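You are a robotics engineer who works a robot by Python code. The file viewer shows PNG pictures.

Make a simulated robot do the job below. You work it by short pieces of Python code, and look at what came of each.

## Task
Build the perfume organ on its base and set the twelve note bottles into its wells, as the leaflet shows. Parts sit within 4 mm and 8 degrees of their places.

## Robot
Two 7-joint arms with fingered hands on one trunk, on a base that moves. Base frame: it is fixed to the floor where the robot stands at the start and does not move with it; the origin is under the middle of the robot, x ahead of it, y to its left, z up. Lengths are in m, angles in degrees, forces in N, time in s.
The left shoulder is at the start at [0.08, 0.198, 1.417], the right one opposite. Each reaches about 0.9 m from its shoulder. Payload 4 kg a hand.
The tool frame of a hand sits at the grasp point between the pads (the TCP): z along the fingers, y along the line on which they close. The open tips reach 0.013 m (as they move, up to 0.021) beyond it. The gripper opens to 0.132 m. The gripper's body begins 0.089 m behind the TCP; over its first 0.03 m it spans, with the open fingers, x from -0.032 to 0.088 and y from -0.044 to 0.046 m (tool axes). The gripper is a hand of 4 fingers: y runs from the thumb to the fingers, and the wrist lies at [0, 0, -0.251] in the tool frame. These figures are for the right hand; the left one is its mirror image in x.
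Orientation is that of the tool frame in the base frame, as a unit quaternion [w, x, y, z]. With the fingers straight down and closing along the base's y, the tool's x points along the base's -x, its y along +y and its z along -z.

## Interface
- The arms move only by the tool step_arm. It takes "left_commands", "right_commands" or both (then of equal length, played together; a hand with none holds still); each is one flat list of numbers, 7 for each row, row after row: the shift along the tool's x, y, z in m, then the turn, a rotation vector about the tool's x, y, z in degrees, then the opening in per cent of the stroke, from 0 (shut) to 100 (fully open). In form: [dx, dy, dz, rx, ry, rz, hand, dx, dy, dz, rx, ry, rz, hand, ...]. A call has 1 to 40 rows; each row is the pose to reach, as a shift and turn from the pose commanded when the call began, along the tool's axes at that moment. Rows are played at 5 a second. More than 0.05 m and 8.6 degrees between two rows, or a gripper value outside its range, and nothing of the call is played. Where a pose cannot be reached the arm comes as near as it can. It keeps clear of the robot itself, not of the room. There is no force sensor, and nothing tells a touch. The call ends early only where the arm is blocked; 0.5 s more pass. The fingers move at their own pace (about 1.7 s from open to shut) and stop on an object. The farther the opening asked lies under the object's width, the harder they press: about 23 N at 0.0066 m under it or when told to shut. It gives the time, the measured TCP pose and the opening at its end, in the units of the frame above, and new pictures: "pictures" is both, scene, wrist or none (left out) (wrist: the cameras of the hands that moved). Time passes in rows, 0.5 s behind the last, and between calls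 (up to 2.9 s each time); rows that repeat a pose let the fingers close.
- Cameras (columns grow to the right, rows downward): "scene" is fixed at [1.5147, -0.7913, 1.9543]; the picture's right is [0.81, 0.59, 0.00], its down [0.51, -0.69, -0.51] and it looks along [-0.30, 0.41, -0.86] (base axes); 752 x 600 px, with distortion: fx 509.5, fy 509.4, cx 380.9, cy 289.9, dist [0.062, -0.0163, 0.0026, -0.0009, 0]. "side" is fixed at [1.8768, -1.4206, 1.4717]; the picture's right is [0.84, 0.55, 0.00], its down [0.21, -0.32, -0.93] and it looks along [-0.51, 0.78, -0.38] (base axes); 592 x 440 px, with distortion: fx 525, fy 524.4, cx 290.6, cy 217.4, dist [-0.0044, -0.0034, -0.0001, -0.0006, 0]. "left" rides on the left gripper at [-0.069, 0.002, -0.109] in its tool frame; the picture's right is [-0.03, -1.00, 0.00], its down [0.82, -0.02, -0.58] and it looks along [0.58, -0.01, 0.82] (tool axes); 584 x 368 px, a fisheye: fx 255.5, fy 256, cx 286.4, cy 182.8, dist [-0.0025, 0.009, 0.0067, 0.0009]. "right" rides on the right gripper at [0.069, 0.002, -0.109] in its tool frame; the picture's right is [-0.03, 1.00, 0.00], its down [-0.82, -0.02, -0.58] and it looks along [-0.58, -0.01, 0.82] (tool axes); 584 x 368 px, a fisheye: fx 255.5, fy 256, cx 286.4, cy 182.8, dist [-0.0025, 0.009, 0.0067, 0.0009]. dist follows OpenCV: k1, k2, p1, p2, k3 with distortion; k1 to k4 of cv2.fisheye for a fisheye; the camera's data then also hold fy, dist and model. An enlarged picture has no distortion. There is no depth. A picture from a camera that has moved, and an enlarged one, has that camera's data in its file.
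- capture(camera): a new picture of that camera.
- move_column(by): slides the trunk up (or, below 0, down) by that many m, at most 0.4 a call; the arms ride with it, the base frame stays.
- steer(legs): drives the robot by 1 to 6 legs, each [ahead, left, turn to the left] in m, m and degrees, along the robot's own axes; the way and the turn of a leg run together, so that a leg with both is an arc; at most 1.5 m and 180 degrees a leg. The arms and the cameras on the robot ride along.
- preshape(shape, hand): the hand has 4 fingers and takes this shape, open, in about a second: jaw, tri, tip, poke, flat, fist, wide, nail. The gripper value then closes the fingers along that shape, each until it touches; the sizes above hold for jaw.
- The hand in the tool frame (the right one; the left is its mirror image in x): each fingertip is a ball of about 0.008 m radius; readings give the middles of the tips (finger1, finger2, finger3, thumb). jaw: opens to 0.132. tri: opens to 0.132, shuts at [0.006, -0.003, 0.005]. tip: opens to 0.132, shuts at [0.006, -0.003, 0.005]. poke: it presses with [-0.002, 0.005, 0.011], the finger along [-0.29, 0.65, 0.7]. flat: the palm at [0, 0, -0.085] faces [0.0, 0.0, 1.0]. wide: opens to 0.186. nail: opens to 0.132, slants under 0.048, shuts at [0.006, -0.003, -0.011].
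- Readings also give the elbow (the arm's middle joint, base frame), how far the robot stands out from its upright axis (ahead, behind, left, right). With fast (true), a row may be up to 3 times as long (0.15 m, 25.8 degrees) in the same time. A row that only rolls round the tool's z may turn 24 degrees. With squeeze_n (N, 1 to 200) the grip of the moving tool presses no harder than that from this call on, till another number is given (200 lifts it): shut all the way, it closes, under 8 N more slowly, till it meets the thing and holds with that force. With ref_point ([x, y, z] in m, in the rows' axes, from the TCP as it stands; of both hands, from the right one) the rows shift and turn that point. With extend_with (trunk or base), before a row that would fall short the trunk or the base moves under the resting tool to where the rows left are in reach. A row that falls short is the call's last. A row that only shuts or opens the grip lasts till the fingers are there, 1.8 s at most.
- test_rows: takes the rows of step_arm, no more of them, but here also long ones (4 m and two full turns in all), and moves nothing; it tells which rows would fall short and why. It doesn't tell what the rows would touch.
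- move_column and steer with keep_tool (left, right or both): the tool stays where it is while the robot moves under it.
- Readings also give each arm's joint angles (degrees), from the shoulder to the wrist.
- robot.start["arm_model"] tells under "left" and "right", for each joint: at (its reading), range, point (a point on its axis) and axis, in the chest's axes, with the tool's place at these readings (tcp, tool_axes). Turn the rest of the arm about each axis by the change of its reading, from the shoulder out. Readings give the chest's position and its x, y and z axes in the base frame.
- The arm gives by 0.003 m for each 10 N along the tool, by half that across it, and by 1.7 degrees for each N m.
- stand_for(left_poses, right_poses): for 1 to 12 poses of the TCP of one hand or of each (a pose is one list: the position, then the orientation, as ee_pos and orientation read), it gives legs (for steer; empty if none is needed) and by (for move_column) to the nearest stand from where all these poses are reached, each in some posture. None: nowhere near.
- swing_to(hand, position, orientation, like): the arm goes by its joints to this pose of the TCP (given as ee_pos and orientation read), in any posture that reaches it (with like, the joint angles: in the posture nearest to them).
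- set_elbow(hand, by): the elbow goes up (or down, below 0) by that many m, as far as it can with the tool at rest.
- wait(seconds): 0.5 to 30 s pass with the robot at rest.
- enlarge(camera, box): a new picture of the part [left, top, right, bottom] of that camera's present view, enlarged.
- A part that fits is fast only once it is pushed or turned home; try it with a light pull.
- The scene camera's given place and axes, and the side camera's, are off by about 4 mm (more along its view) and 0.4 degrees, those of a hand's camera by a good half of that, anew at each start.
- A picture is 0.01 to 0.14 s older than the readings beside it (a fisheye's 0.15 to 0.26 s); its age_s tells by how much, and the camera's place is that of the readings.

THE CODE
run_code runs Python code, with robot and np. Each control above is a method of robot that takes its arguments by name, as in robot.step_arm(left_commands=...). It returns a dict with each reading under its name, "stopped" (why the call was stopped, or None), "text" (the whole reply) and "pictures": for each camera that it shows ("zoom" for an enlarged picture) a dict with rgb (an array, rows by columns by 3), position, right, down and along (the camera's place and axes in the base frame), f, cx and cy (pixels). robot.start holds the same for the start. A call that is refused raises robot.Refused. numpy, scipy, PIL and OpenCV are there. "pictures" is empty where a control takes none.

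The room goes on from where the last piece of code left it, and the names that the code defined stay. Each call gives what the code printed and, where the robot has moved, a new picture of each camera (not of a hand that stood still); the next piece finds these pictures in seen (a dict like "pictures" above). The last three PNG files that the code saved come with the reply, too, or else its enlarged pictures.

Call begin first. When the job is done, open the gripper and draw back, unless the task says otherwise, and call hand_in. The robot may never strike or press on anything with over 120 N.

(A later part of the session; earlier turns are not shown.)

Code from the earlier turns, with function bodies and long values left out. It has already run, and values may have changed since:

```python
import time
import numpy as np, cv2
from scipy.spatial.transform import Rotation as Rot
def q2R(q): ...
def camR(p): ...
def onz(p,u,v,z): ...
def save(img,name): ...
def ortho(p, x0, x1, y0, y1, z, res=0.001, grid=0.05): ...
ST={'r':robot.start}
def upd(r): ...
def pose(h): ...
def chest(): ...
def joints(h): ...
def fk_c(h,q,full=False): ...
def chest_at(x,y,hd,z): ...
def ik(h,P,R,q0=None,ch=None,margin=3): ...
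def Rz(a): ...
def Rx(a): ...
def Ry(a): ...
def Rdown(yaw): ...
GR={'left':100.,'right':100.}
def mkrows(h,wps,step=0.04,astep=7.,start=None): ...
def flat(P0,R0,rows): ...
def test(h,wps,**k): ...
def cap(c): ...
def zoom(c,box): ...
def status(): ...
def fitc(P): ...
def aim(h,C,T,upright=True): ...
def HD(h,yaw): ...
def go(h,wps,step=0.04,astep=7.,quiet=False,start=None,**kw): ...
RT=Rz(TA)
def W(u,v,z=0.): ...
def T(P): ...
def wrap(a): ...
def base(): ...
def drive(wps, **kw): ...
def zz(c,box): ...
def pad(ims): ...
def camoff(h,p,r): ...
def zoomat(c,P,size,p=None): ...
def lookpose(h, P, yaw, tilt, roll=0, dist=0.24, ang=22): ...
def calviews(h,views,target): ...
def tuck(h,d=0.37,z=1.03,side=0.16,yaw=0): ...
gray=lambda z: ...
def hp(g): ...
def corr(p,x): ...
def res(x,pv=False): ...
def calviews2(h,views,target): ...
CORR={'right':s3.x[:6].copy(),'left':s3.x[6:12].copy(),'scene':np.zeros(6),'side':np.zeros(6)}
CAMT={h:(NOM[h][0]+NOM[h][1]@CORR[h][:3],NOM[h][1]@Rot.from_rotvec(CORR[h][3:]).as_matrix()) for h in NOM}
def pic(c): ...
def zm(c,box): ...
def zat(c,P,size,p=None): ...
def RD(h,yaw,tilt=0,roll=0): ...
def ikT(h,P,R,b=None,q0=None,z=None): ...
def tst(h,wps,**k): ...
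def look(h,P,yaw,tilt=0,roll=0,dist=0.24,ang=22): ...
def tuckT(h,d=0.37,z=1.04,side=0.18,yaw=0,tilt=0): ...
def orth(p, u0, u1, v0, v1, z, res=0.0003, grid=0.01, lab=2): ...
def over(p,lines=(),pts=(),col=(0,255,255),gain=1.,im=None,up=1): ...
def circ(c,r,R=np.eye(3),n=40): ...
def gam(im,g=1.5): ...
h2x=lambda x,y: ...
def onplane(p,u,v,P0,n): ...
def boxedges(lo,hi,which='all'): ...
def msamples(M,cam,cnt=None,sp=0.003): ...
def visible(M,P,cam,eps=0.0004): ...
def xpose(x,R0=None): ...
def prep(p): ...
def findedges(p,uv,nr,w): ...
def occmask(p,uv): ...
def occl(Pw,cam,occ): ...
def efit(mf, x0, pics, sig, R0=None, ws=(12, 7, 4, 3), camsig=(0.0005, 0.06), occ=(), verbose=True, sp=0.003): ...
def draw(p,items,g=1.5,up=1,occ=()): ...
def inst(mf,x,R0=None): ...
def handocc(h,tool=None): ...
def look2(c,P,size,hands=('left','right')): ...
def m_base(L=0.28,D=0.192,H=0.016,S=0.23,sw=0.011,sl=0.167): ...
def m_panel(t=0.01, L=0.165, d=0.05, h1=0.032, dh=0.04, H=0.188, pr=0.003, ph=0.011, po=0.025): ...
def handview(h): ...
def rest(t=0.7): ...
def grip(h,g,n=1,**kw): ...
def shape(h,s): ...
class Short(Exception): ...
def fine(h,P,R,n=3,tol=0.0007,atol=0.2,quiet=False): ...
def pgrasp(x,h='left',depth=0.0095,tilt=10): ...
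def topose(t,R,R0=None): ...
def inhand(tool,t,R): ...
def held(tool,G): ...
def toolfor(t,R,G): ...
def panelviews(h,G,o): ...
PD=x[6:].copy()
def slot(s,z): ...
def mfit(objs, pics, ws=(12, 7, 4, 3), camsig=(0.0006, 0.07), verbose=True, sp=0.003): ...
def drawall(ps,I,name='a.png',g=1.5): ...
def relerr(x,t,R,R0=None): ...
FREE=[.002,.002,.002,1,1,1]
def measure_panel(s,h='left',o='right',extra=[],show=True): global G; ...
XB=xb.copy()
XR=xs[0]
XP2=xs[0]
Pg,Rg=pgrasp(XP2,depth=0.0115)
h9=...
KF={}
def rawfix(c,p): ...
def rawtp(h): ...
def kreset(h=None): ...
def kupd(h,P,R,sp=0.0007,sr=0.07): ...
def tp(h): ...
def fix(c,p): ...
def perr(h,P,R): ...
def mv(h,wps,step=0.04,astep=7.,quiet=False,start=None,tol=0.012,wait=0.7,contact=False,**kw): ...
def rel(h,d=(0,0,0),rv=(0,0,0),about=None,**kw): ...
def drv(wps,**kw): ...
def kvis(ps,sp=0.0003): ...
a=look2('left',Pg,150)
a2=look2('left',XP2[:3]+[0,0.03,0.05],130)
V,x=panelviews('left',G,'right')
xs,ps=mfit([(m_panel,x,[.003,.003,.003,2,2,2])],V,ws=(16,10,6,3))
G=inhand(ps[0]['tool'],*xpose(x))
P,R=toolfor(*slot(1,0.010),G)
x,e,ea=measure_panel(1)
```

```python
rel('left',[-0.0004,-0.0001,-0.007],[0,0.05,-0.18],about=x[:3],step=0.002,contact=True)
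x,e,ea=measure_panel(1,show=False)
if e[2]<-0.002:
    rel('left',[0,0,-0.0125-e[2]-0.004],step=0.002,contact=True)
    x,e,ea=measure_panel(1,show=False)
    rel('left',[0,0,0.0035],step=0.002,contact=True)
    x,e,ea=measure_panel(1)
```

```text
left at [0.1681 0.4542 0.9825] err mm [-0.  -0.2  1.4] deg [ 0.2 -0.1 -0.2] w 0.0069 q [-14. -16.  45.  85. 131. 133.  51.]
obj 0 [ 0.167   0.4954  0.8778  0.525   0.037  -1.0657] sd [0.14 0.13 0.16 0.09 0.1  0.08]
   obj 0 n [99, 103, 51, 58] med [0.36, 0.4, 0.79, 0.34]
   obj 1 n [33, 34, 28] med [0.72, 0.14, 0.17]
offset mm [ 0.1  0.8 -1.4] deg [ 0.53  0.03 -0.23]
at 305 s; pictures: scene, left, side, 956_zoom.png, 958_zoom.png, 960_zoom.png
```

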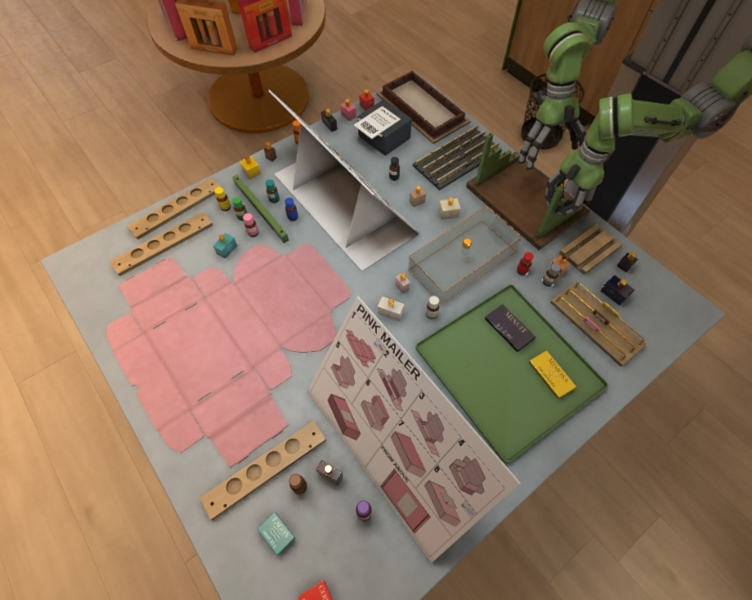

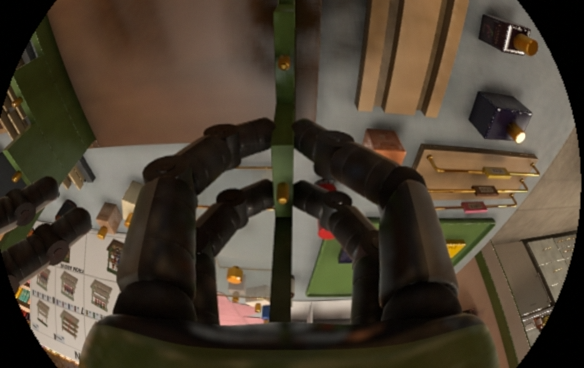

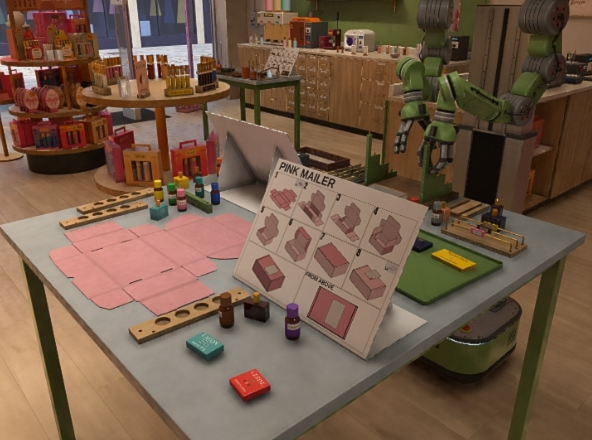

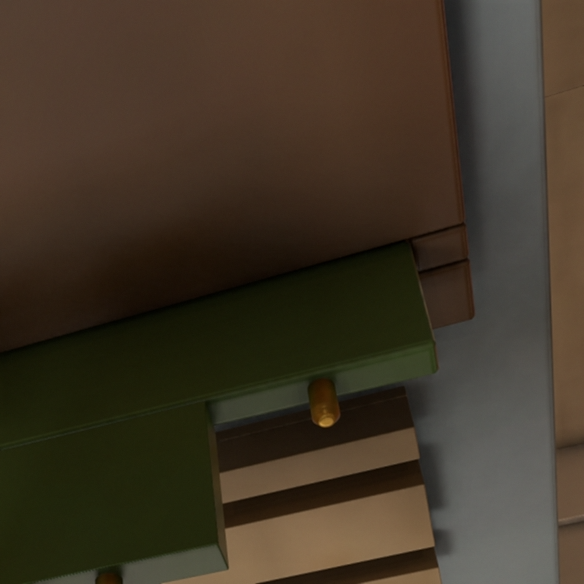

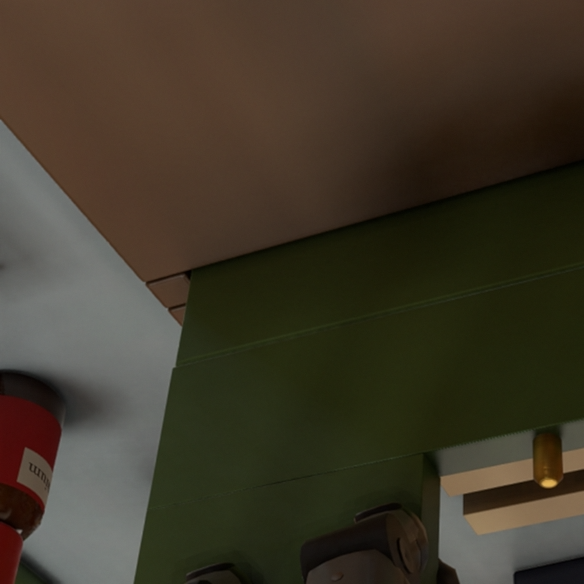

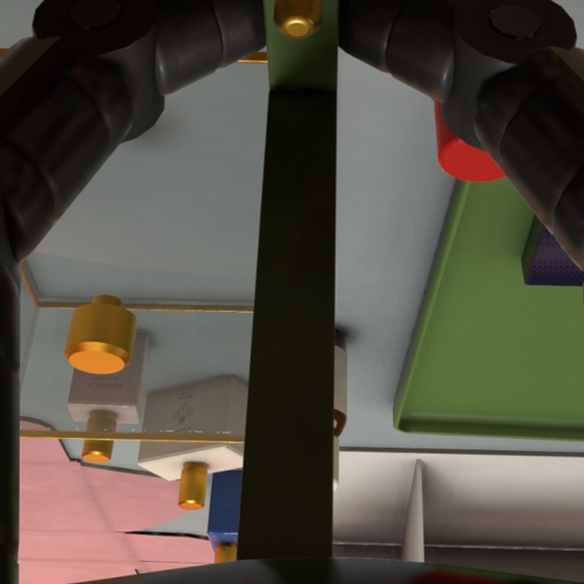

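```python
rel('left',[0,-0.0009,0.0],[-0.2,0,0.1],about=x[:3],step=0.002,contact=True)
rel('left',[0,0,-0.003],step=0.002,contact=True)
x,e,ea=measure_panel(1,show=False)
if e[2]<-0.0035:
    rel('left',[0,0,-0.0125-e[2]-0.004],step=0.002,contact=True)
    x,e,ea=measure_panel(1,show=False)
    rel('left',[0,0,0.0035],step=0.002,contact=True)
x,e,ea=measure_panel(1)
```

```text
left at [0.1681 0.4542 0.9825] err mm [-0.   0.3  1.3] deg [ 0.4 -0.1 -0.3] w 0.0069 q [-14. -16.  45.  85. 131. 133.  51.]
left at [0.168  0.4533 0.9822] err mm [-0.1 -0.6  4.1] deg [ 0.3 -0.  -0.3] w 0.0069 q [-13. -16.  45.  85. 131. 132.  51.]
obj 0 [ 0.167   0.4953  0.8774  0.8006  0.1592 -1.0376] sd [0.14 0.13 0.16 0.09 0.1  0.08]
   obj 0 n [100, 97, 49, 64] med [0.37, 0.44, 0.49, 0.41]
   obj 1 n [33, 34, 28] med [0.98, 0.15, 0.28]
offset mm [ 0.   0.7 -1.8] deg [ 0.8   0.15 -0.2 ]
obj 0 [ 0.1669  0.4953  0.8774  0.8628  0.1665 -1.045 ] sd [0.14 0.13 0.16 0.09 0.1  0.08]
   obj 0 n [100, 97, 49, 64] med [0.37, 0.44, 0.41, 0.39]
   obj 1 n [33, 34, 28] med [1.25, 0.16, 0.15]
offset mm [-0.   0.8 -1.8] deg [ 0.86  0.16 -0.21]
at 307 s; pictures: scene, side, a.png
```

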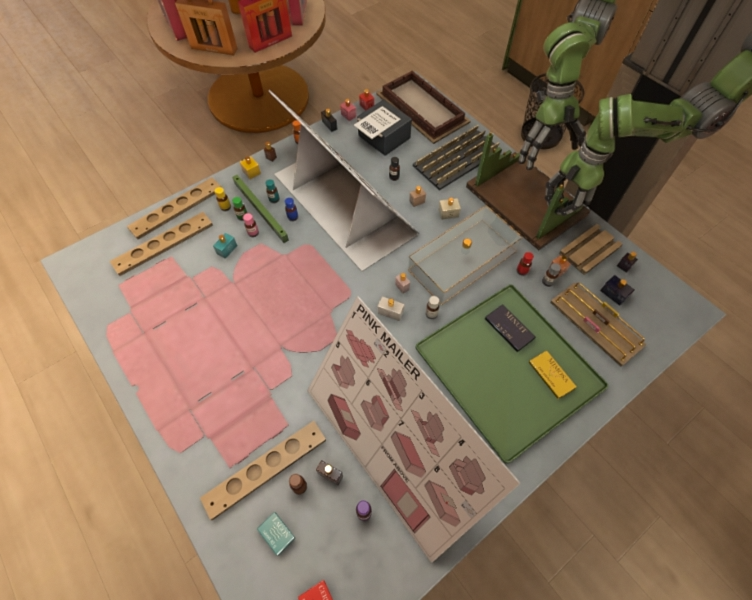

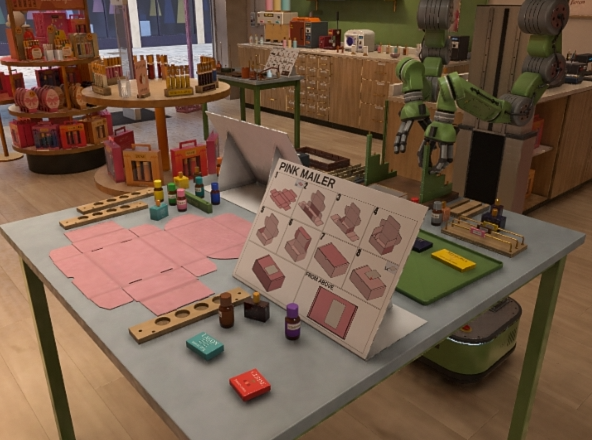

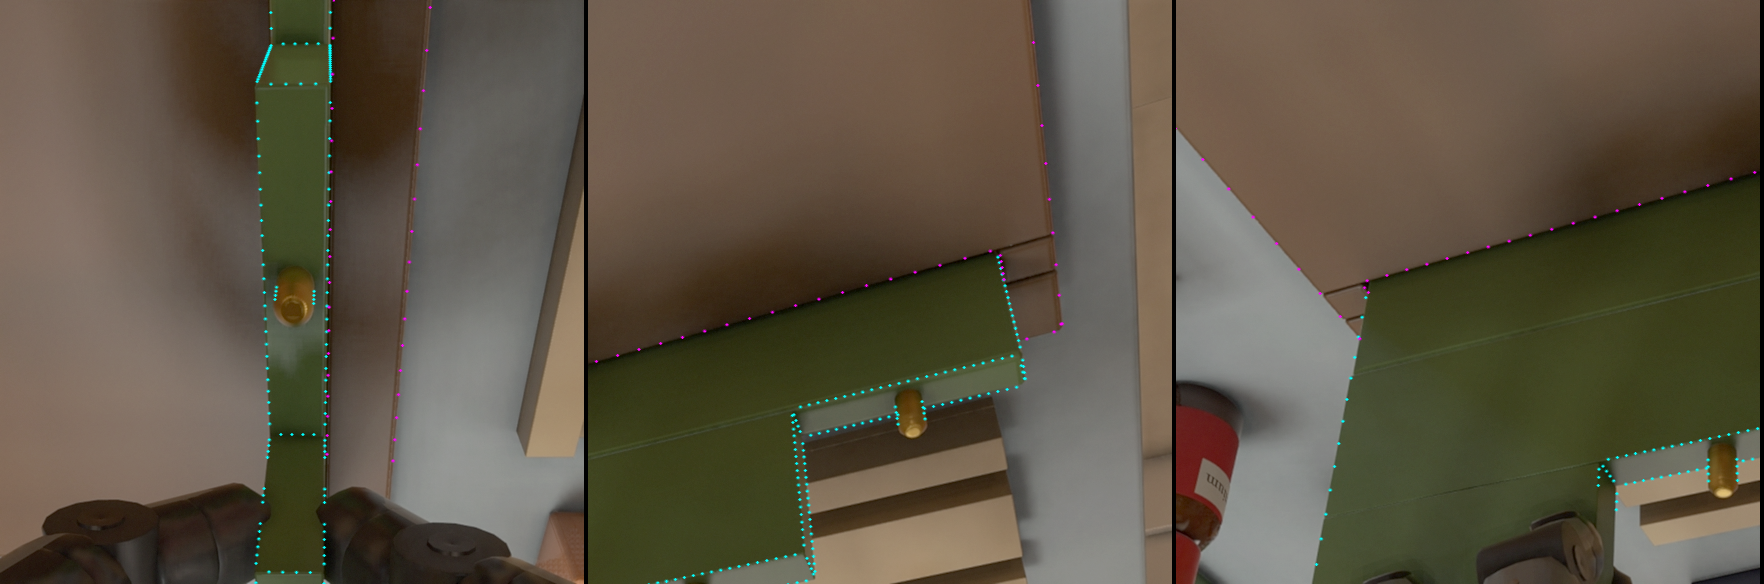

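```python
rel('left',[0,0,0.0065],step=0.002,contact=True)
x,e,ea=measure_panel(1,show=False)
rel('left',[-e[0],-e[1]-0.0001,0],-ea,about=x[:3],step=0.002,contact=True)
x,e,ea=measure_panel(1,show=False)
rel('left',[-e[0]*.7,-e[1]*.7,-0.006],-ea*.7,about=x[:3],step=0.002,contact=True)
x,e,ea=measure_panel(1)
```

```text
left at [0.1686 0.4554 0.9866] err mm [0.5 1.5 1.9] deg [ 0.3 -0.1 -0.3] w 0.0069 q [-14. -16.  46.  85. 130. 134.  51.]
obj 0 [ 0.1672  0.4961  0.8809  0.0032  0.0242 -1.0159] sd [0.11 0.13 0.14 0.08 0.07 0.07]
   obj 0 n [126, 122, 74, 60] med [0.33, 0.39, 0.57, 0.36]
   obj 1 n [35, 32, 28] med [0.73, 0.16, 0.34]
offset mm [0.3 1.5 1.7] deg [ 0.    0.02 -0.18]
left at [0.1686 0.4548 0.9865] err mm [0.7 2.5 1.8] deg [ 0.1  0.1 -0.2] w 0.0069 q [-13. -16.  46.  85. 130. 133.  51.]
obj 0 [ 0.1666  0.4943  0.8811 -0.0929  0.1909 -0.7222] sd [0.12 0.12 0.15 0.08 0.07 0.07]
   obj 0 n [124, 122, 73, 55] med [0.38, 0.4, 0.6, 0.33]
   obj 1 n [35, 34, 27] med [1.04, 0.09, 0.33]
offset mm [-0.3 -0.3  1.9] deg [-0.09  0.19  0.11]
left at [0.1694 0.4538 0.9783] err mm [ 1.5  1.4 -0.4] deg [ 0.2  0.3 -0.2] w 0.0069 q [-13. -16.  44.  85. 132. 132.  52.]
obj 0 [ 0.1669  0.4942  0.8737 -0.0077  0.4831 -0.6545] sd [0.13 0.12 0.15 0.09 0.09 0.08]
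   obj 0 n [103, 111, 56, 54] med [0.24, 0.41, 0.74, 0.34]
   obj 1 n [34, 34, 27] med [0.84, 0.11, 0.23]
offset mm [-0.1 -0.4 -5.5] deg [-0.    0.48  0.18]
at 312 s; pictures: scene, side, a.png
```

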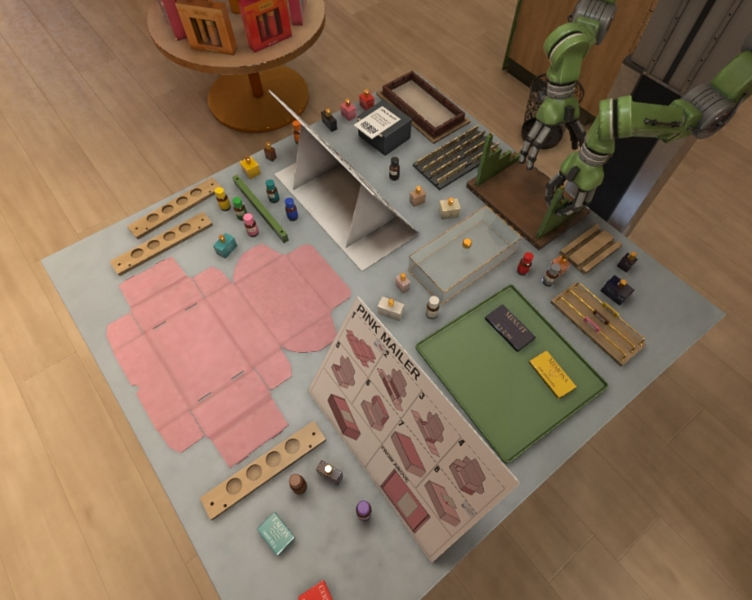

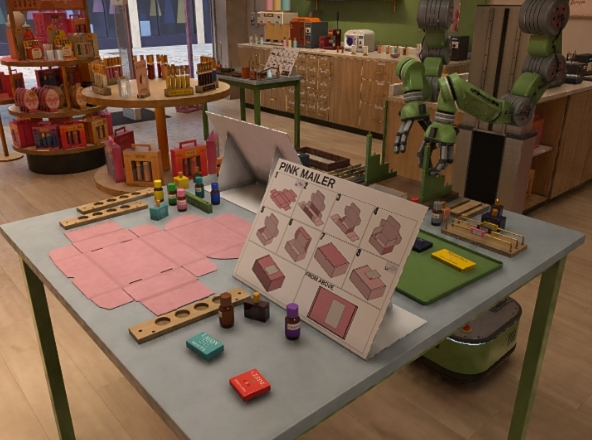

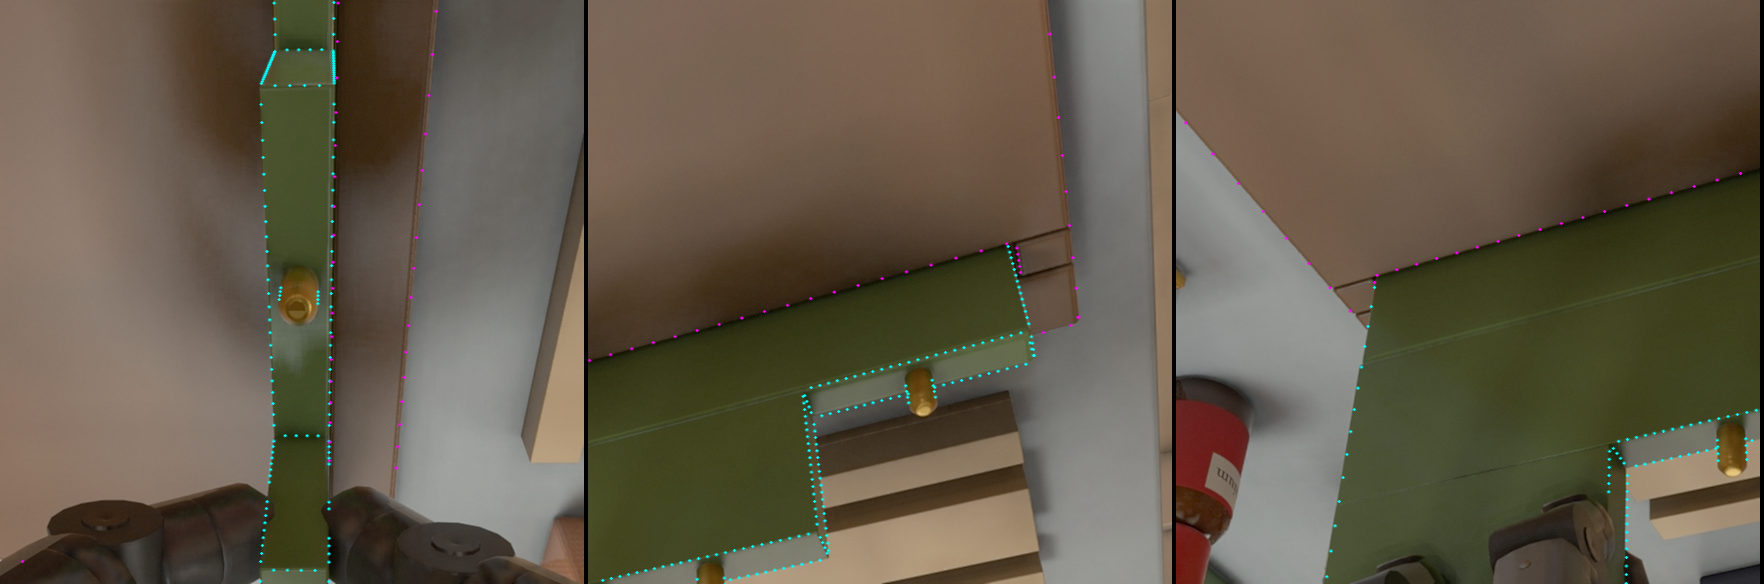

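```python
rel('left',[-0.0005,0,-0.011],step=0.002,contact=True)
x,e,ea=measure_panel(1,show=False)
rel('left',[0,0,0.003],step=0.002,contact=True)
print(grip('left',25)); kreset('left')
P,R=tp('left'); mv('left',[(P-R[:,2]*0.04,R),(P-R[:,2]*0.04+[0,0.07,0.01],R)],step=0.015)
V=[look2('left',x[:3]+[0,0.03,0.05],130),look2('left',x[:3]+[0,-0.06,0.14],130),look2('right',x[:3]+[0,0.05,0.02],110),look2('right',x[:3]+[0,-0.05,0.1],150)]
xs,ps=mfit([(m_panel,x,FREE),(m_base,XB,None)],V); XL=xs[0]; print(relerr(XL,*slot(1,0)))
drawall([ps[0],ps[1],ps[3]],[inst(m_panel,XL),inst(m_base,XB)])
```

```text
left at [0.1691 0.4537 0.971 ] err mm [1.7 1.3 3.4] deg [-0.   0.3 -0.2] w 0.007 q [-13. -15.  43.  85. 133. 130.  53.]
obj 0 [ 0.1668  0.4941  0.8665 -0.0764  0.3923 -0.7294] sd [0.13 0.13 0.15 0.09 0.1  0.08]
   obj 0 n [104, 101, 54, 62] med [0.32, 0.34, 0.88, 0.37]
   obj 1 n [32, 36, 27] med [0.77, 0.22, 0.31]
offset mm [ -0.1  -0.5 -12.7] deg [-0.07  0.39  0.11]
left at [0.1689 0.4537 0.9714] err mm [1.5 1.3 0.8] deg [ 0.2  0.2 -0.3] w 0.007 q [-13. -15.  43.  85. 132. 130.  53.]
(0.0326, [[-0.0176, 0.0241, 0.0046], [0.0179, 0.024, 0.0058], [0.0181, -0.0239, 0.0049], [-0.0193, -0.0237, 0.0052]])
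left at [0.1686 0.5294 1.0212] err mm [-0.9 -1.5  0. ] deg [-0. -0.  0.] w 0.0328 q [-17. -32.  55.  98. 122. 144.  46.]
obj 0 [ 0.1672  0.4943  0.8662 -0.1064 -0.0868 -0.9411] sd [0.11 0.12 0.15 0.08 0.08 0.07]
   obj 0 n [134, 143, 124, 203] med [0.6, 0.29, 0.38, 0.31]
   obj 1 n [62, 34, 23] med [0.54, 0.19, 0.31]
(array([ 0.0003, -0.0003, -0.013 ]), array([-0.107 , -0.086 , -0.1065]))
at 321 s; pictures: scene, left, side, a.png
```

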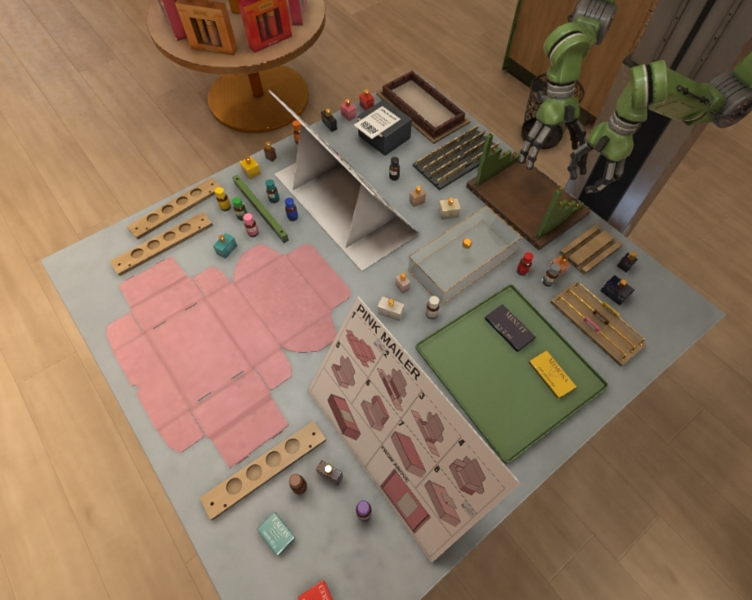

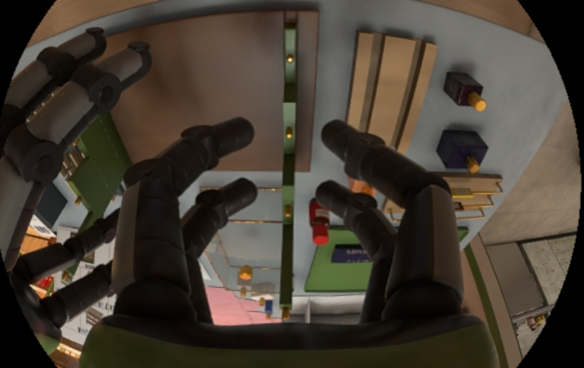

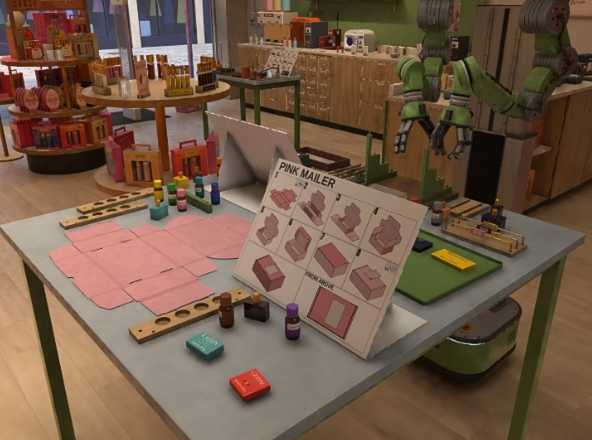

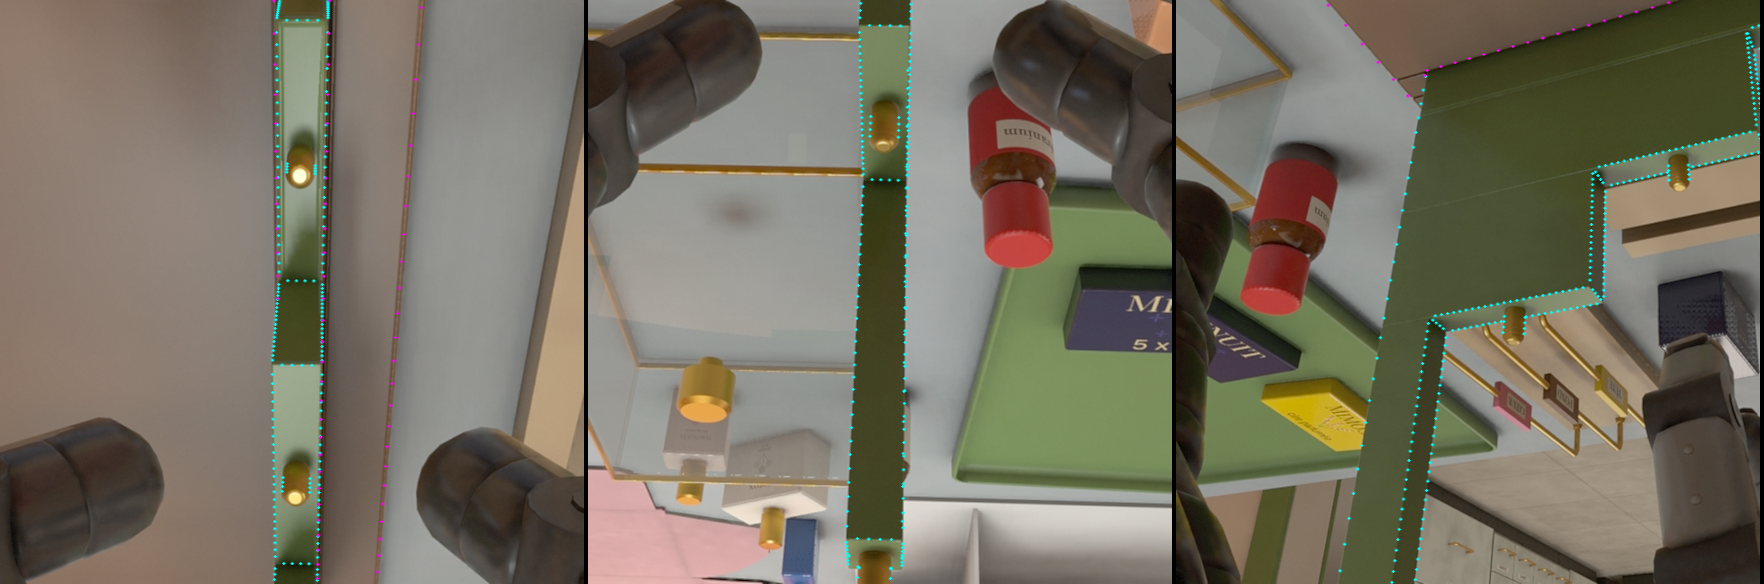

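```python
XR[3:5]=0; XL[3:5]=0; XR[2]=XL[2]=0.8664; ZT=0.8592
mv('left',[([0.22,0.6,1.04],RD('left',-90,10),100)],quiet=True)
mv('right',[([0.0,0.59,1.04],RD('right',-40,20)),([-0.1,0.6,1.04],RD('right',-90,10))],quiet=True)
drv([(0.06,1.1,-90)])
p=pic('scene'); save(orth(p,-0.62,0.62,-0.66,0.66,ZT,res=0.0012,grid=0.05),'a.png'); SC1=p
```

```text
base [  0.0618   1.1018 -90.05  ]
at 329 s; pictures: scene, right, left, side, a.png
```

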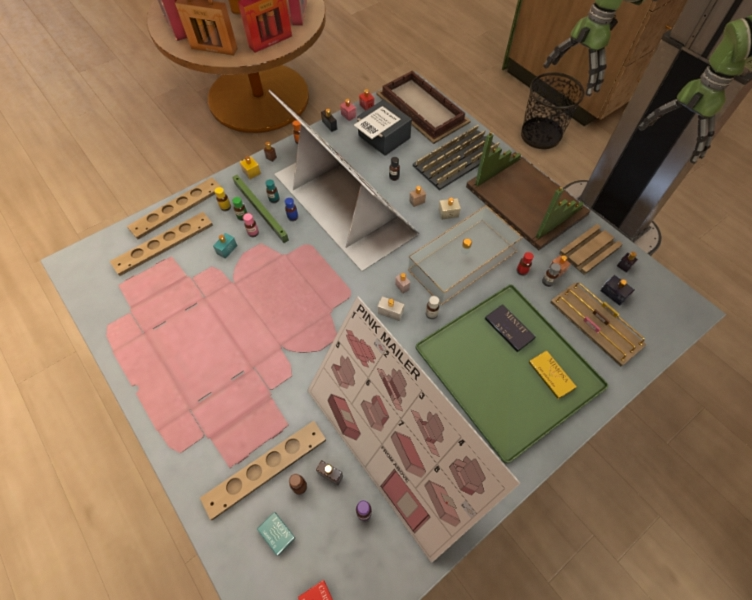

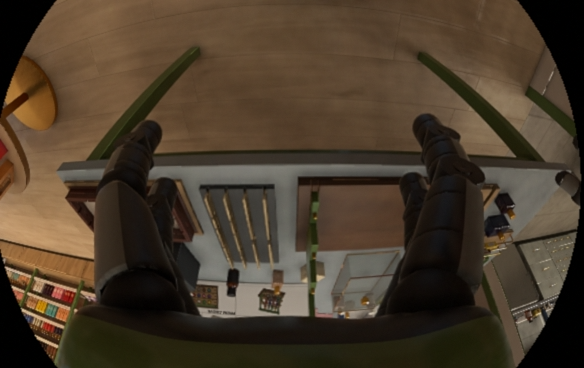

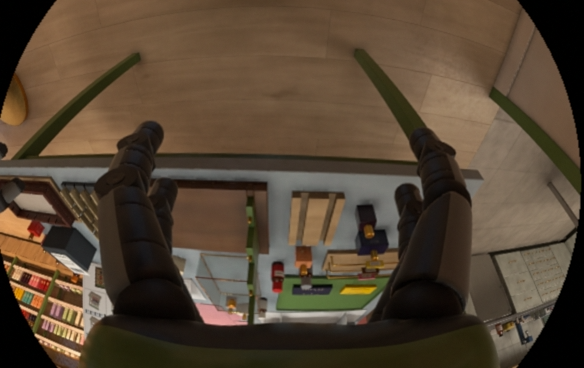

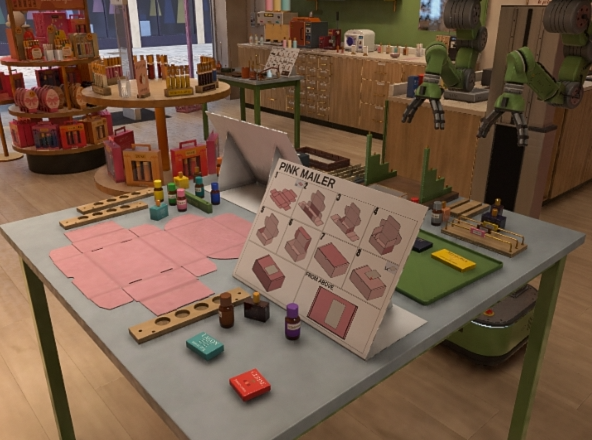

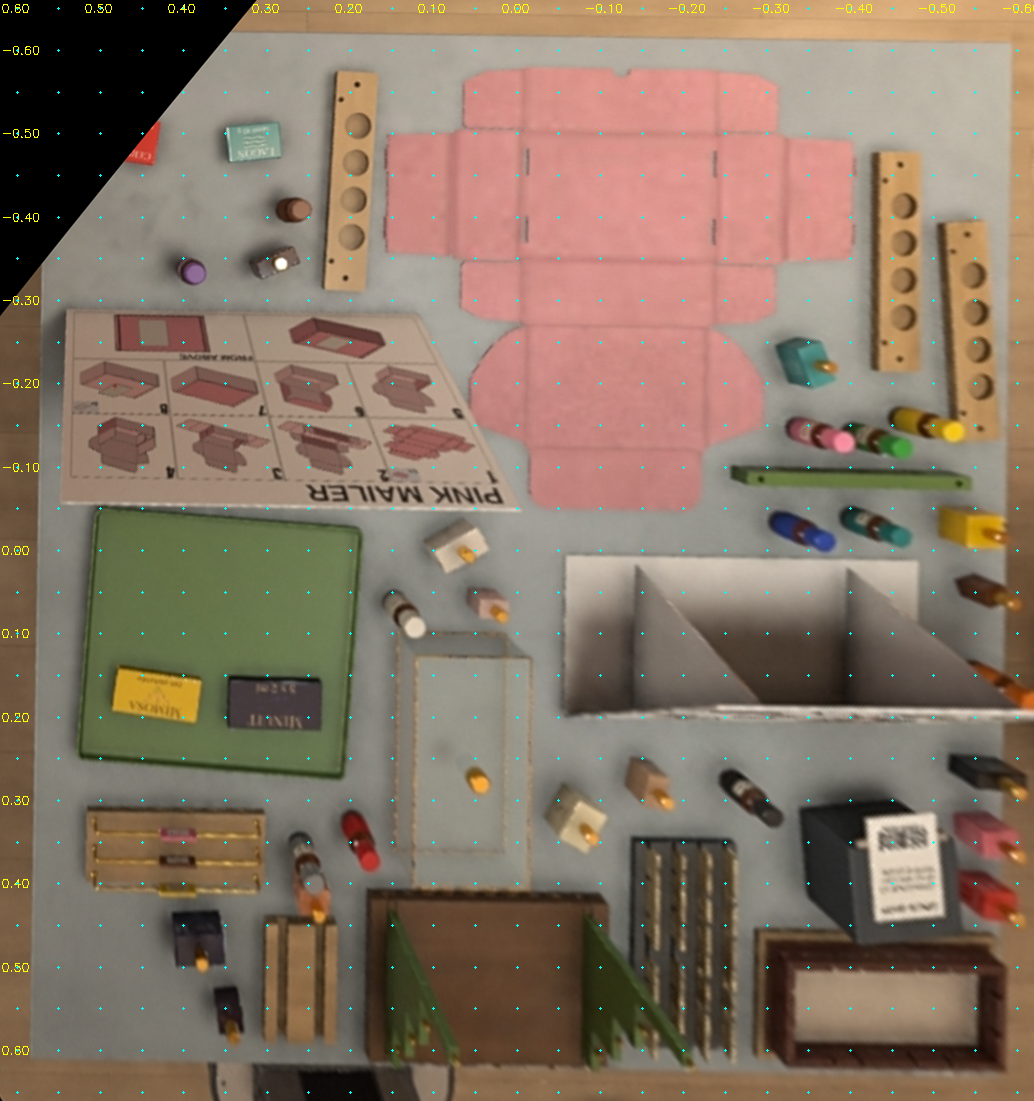

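```python
t0=time.time()
drv([(-0.98,1.08,-90),(-0.98,-0.15,-90),(-0.95,-0.15,0)])
print(time.time()-t0)
def m_shelf(L=0.26,D=0.049,H=0.012,S=0.23,hr=0.0036,ws=0.044,wr=0.015,wy=-0.003,rx=0.095,ry=0.018,rr=0.003):
    # origin: middle of the top face; +y is the front (rail side)
    c=[((s*S/2,0,0),hr) for s in (-1,1)]+[((k*ws,wy,0),wr) for k in (-1.5,-.5,.5,1.5)]+[((s*rx,ry,0),rr) for s in (-1,1)]
    return dict(segs=boxedges((-L/2,-D/2,-H),(L/2,D/2,0)),box=[((-L/2,-D/2,-H),(L/2,D/2,0))],circ=c)
SV=[]
for tgt,yaw,tilt in [([-0.5,-0.36,0.87],0,0),([-0.5,-0.25,0.87],-20,10)]:
    P,R=look('right',tgt,yaw,tilt,dist=0.27,ang=20); print(P,ikT('right',P,R))
    mv('right',[(P,R)],quiet=True)
    SV+=[look2('right',np.array(tgt)+[0,d,0],150) for d in (-0.055,0.055)]
SD=[0.26,0.049,0.012,0.23,0.0036,0.044,0.015,-0.003,0.095,0.018,0.003]
s1=np.r_[-0.532,-0.268,0.871,0,0,-87,SD]; s2=np.r_[-0.447,-0.349,0.871,0,0,-90,SD]
drawall(SV,[inst(m_shelf,s1),inst(m_shelf,s2)],g=1.1)
```

```text
base [-0.9477 -0.1517  0.55  ]
13.736024856567383
[-0.526  -0.3616  1.0154] (array([  3., -30.,  71.,  73., 117., 151.,  24.]), np.float64(0.0), np.float64(0.0))
[-0.5484 -0.2341  1.0087] (array([-24., -30.,  56.,  92., 115., 145.,  74.]), np.float64(0.0), np.float64(0.0))
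at 352 s; pictures: scene, right, left, side, a.png, b.png
```

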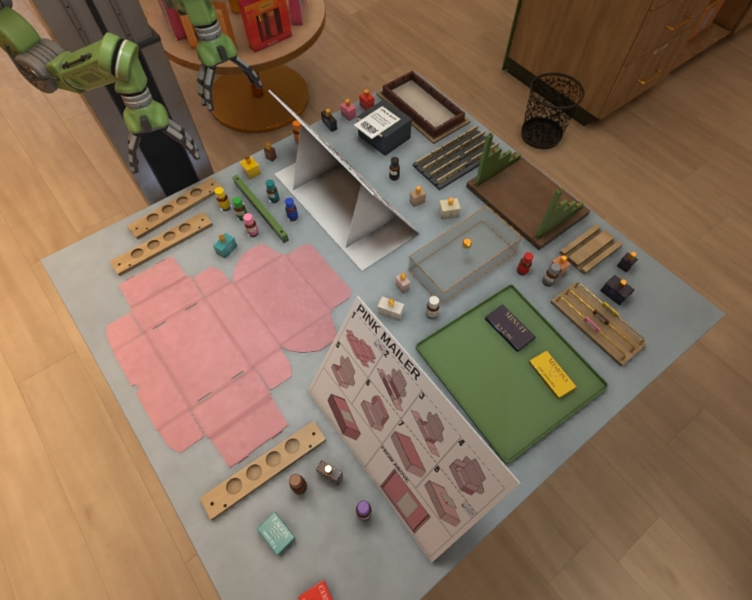

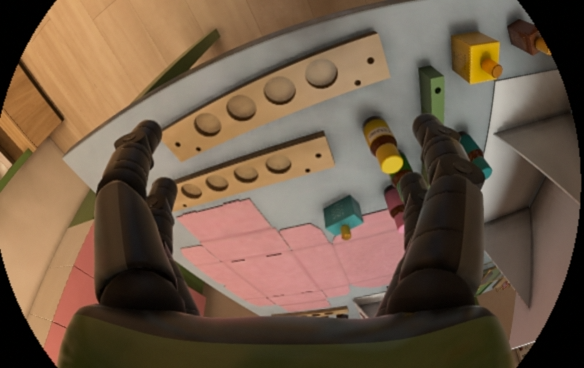

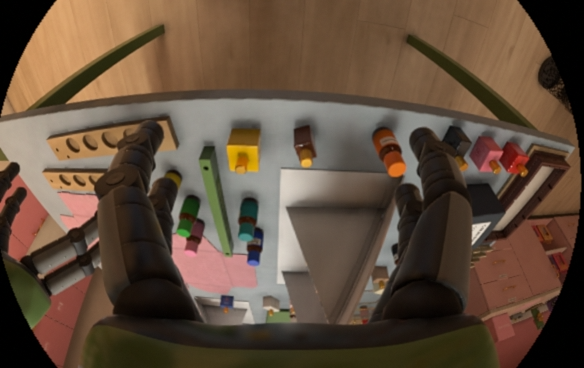

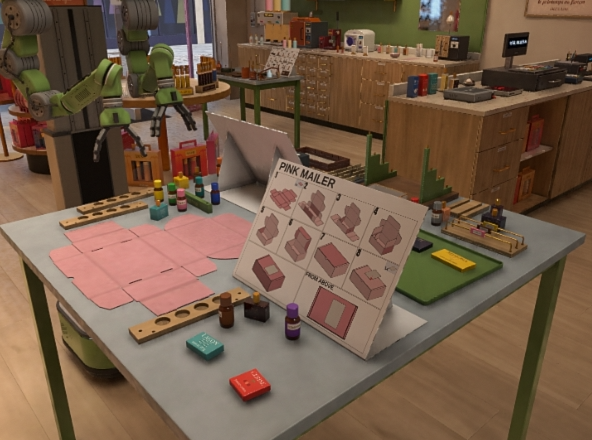

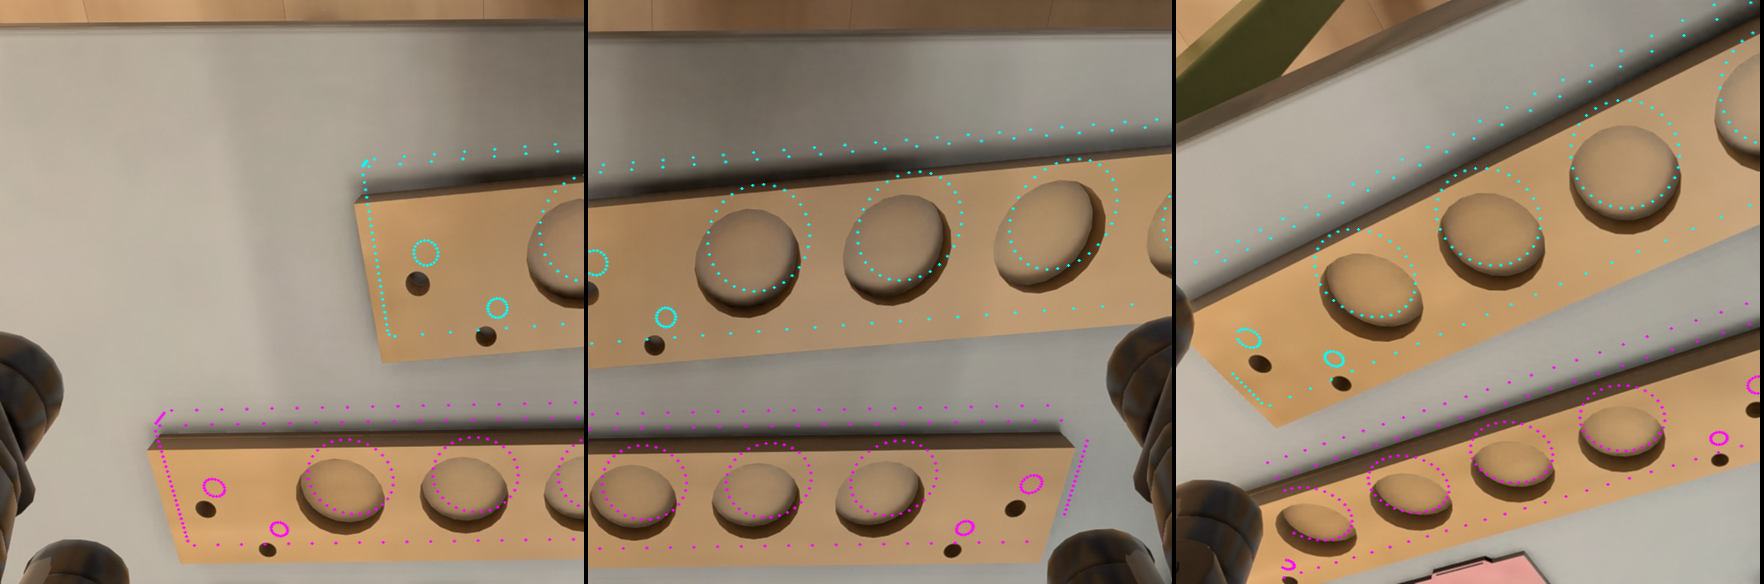

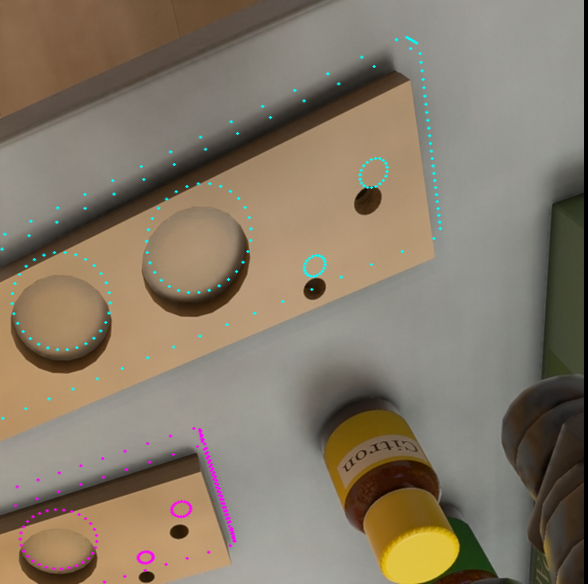

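```python
def from2(a,b,dims,z=None):
    # a: object -x end, b: +x end
    c=(a+b)/2; return np.r_[c[:2],c[2] if z is None else z,0,0,np.degrees(np.arctan2(b[1]-a[1],b[0]-a[0])),dims]
z=0.8712
s1=from2(onz(SV[3],368,201,z),onz(SV[0],418,284,z),SD); s2=from2(onz(SV[1],428,509,z),onz(SV[0],206,509,z),SD); print(s1[:6],s2[:6])
sg=[.002,.002,.002,0,0,1,.002,.001,.001,.001,.0005,.001,.001,.001,.001,.001,.0005]
xs,ps=mfit([(m_shelf,s1,sg),(m_shelf,s2,sg)],SV,ws=(10,6,4,3))
s1,s2=xs; drawall(ps,[inst(m_shelf,s1),inst(m_shelf,s2)],g=1.1)
```

```text
[ -0.5241  -0.2706   0.8712   0.       0.     -86.4113] [ -0.4375  -0.3529   0.8712   0.       0.     -90.3509]
obj 0 [ -0.5246  -0.2708   0.8722   0.       0.     -86.2775   0.26     0.0479   0.0123   0.2301   0.0036   0.044    0.0157  -0.004    0.0961   0.018
   0.0032] sd [0.47 0.44 0.62 0.05 0.56 0.13 0.3  0.49 0.06 0.1  0.04 0.06 0.21 0.1  0.06]
   obj 0 n [98, 179, 211, 164] med [0.09, 0.14, 0.12, 0.1]
obj 1 [ -0.4382  -0.353    0.8721   0.       0.     -90.2521   0.2602   0.048    0.0124   0.2302   0.0035   0.044    0.0157  -0.004    0.0961   0.0181
   0.0031] sd [0.57 0.48 0.64 0.06 0.57 0.16 0.18 0.51 0.07 0.1  0.05 0.08 0.23 0.13 0.07]
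   obj 1 n [183, 195, 210, 114] med [0.07, 0.11, 0.09, 0.11]
at 352 s; pictures: a.png, b.png
```

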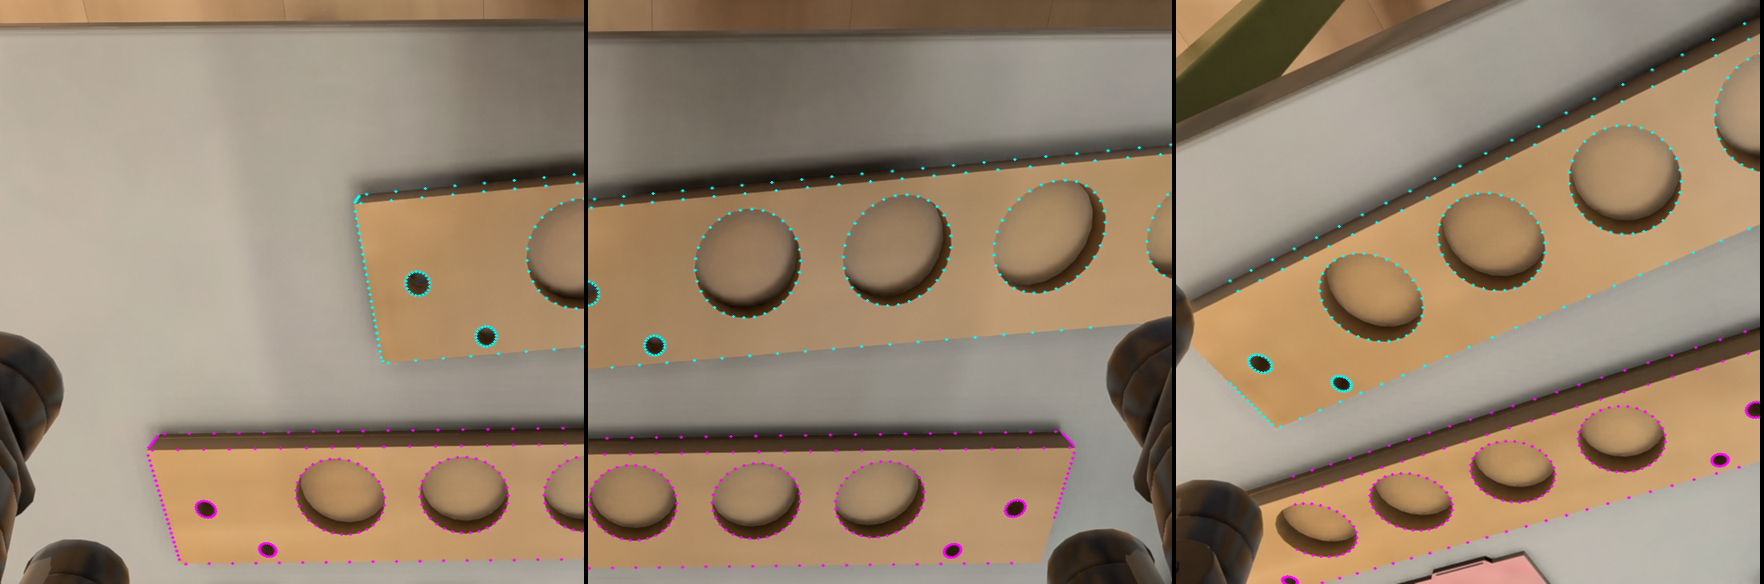

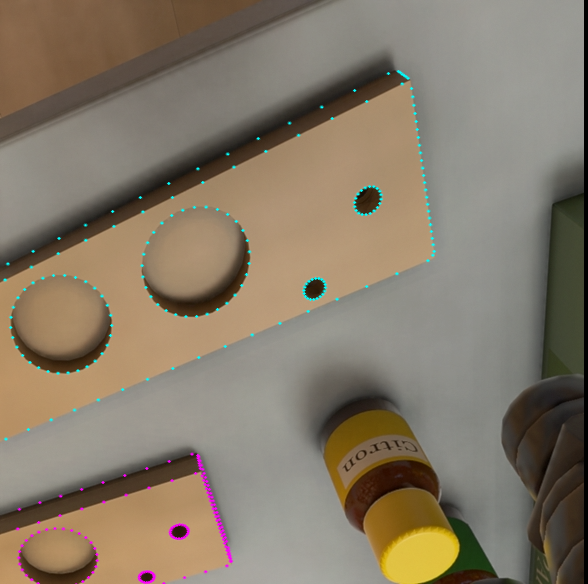

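```python
SD=np.array([0.26,0.048,0.012,0.23,0.0035,0.044,0.0157,-0.004,0.096,0.018,0.0031]); ZT=0.8598
s1[6:]=SD; s2[6:]=SD
def pick_shelf(s,h='right',flip=0):
    t,R=xpose(s); Rg=R@RD(h,flip); Pg=np.r_[t[:2],ZT+0.0137]
    mv(h,[(Pg+[0,0,0.12],Rg,46)],quiet=True)
    mv(h,[(Pg+[0,0,0.03],Rg)],step=0.02)
    V=[look2(h,t+R@[0.0,0,0],150,hands=(h,)),look2(h,t+R@[0.1*(-1 if flip else 1),0,0],100,hands=(h,))]
    xs,ps=mfit([(m_shelf,s,None)],V,camsig=(0.0015,0.1),ws=(14,8,4,3)); print('pose corr',np.round((ps[0]['tool'][0]-tp(h)[0])*1000,1)); kvis(ps)
    mv(h,[(Pg,Rg)],step=0.006,contact=True)
    print(grip(h,0,squeeze_n=18))
    G=inhand(tp(h),t,R)
    rel(h,[0,0,0.03],step=0.005)
    return G
def shelf_inhand(h,G,flip=0):
    t,R=held(tp(h),G); V=[look2(h,t+R@[0.0,0,0],170,hands=(h,)),look2(h,t+R@[0.09*(-1 if flip else 1),0,0],100,hands=(h,))]
    xs,ps=mfit([(m_shelf,np.r_[topose(t,R),SD],[.002,.002,.002,3,2,2])],V,camsig=(0.00001,0.001),ws=(16,10,5,3))
    drawall(ps,[inst(m_shelf,xs[0])],g=1.1); return inhand(ps[0]['tool'],*xpose(xs[0]))
GS=pick_shelf(s1); print(GS)
GS=shelf_inhand('right',GS); print(GS)
```

```text
right at [-0.526  -0.2725  0.901 ] err mm [-1.4 -1.7 -2.5] deg [-0.2 -0.1 -0.3] w 0.0601 q [-12. -14.  31.  85. 134. 129. 143.]
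   obj 0 n [95, 108] med [0.22, 0.36]
pose corr [-0.4 -1.1 -1.7]
right at [-0.5239 -0.2691  0.8747] err mm [0.7 1.6 1.2] deg [ 0.1 -0.2  0.3] w 0.0601 q [-12. -12.  27.  84. 138. 122. 147.]
(0.0431, [[0.0178, 0.0286, 0.0046], [-0.018, 0.0289, 0.0046], [-0.0183, -0.0288, 0.0053], [0.0184, -0.0289, 0.0051]])
right at [-0.5231 -0.2688  0.9052] err mm [1.5 1.9 1.7] deg [ 0.1 -0.2  0.3] w 0.0431 q [-12. -13.  31.  86. 133. 130. 142.]
(array([-0.    ,  0.    ,  0.0013]), array([[-1.,  0.,  0.],
       [-0.,  1., -0.],
       [ 0.,  0., -1.]]))
obj 0 [ -0.5241  -0.2715   0.9024   0.2394  -0.2132 -86.4118] sd [0.04 0.1  0.15 0.14 0.13 0.03]
   obj 0 n [87, 109] med [0.26, 0.29]
(array([-0.0014, -0.0001,  0.0017]), array([[-1.    , -0.0058,  0.0016],
       [-0.0058,  1.    , -0.0023],
       [-0.0015, -0.0023, -1.    ]]))
at 365 s; pictures: scene, right, side, a.png
```

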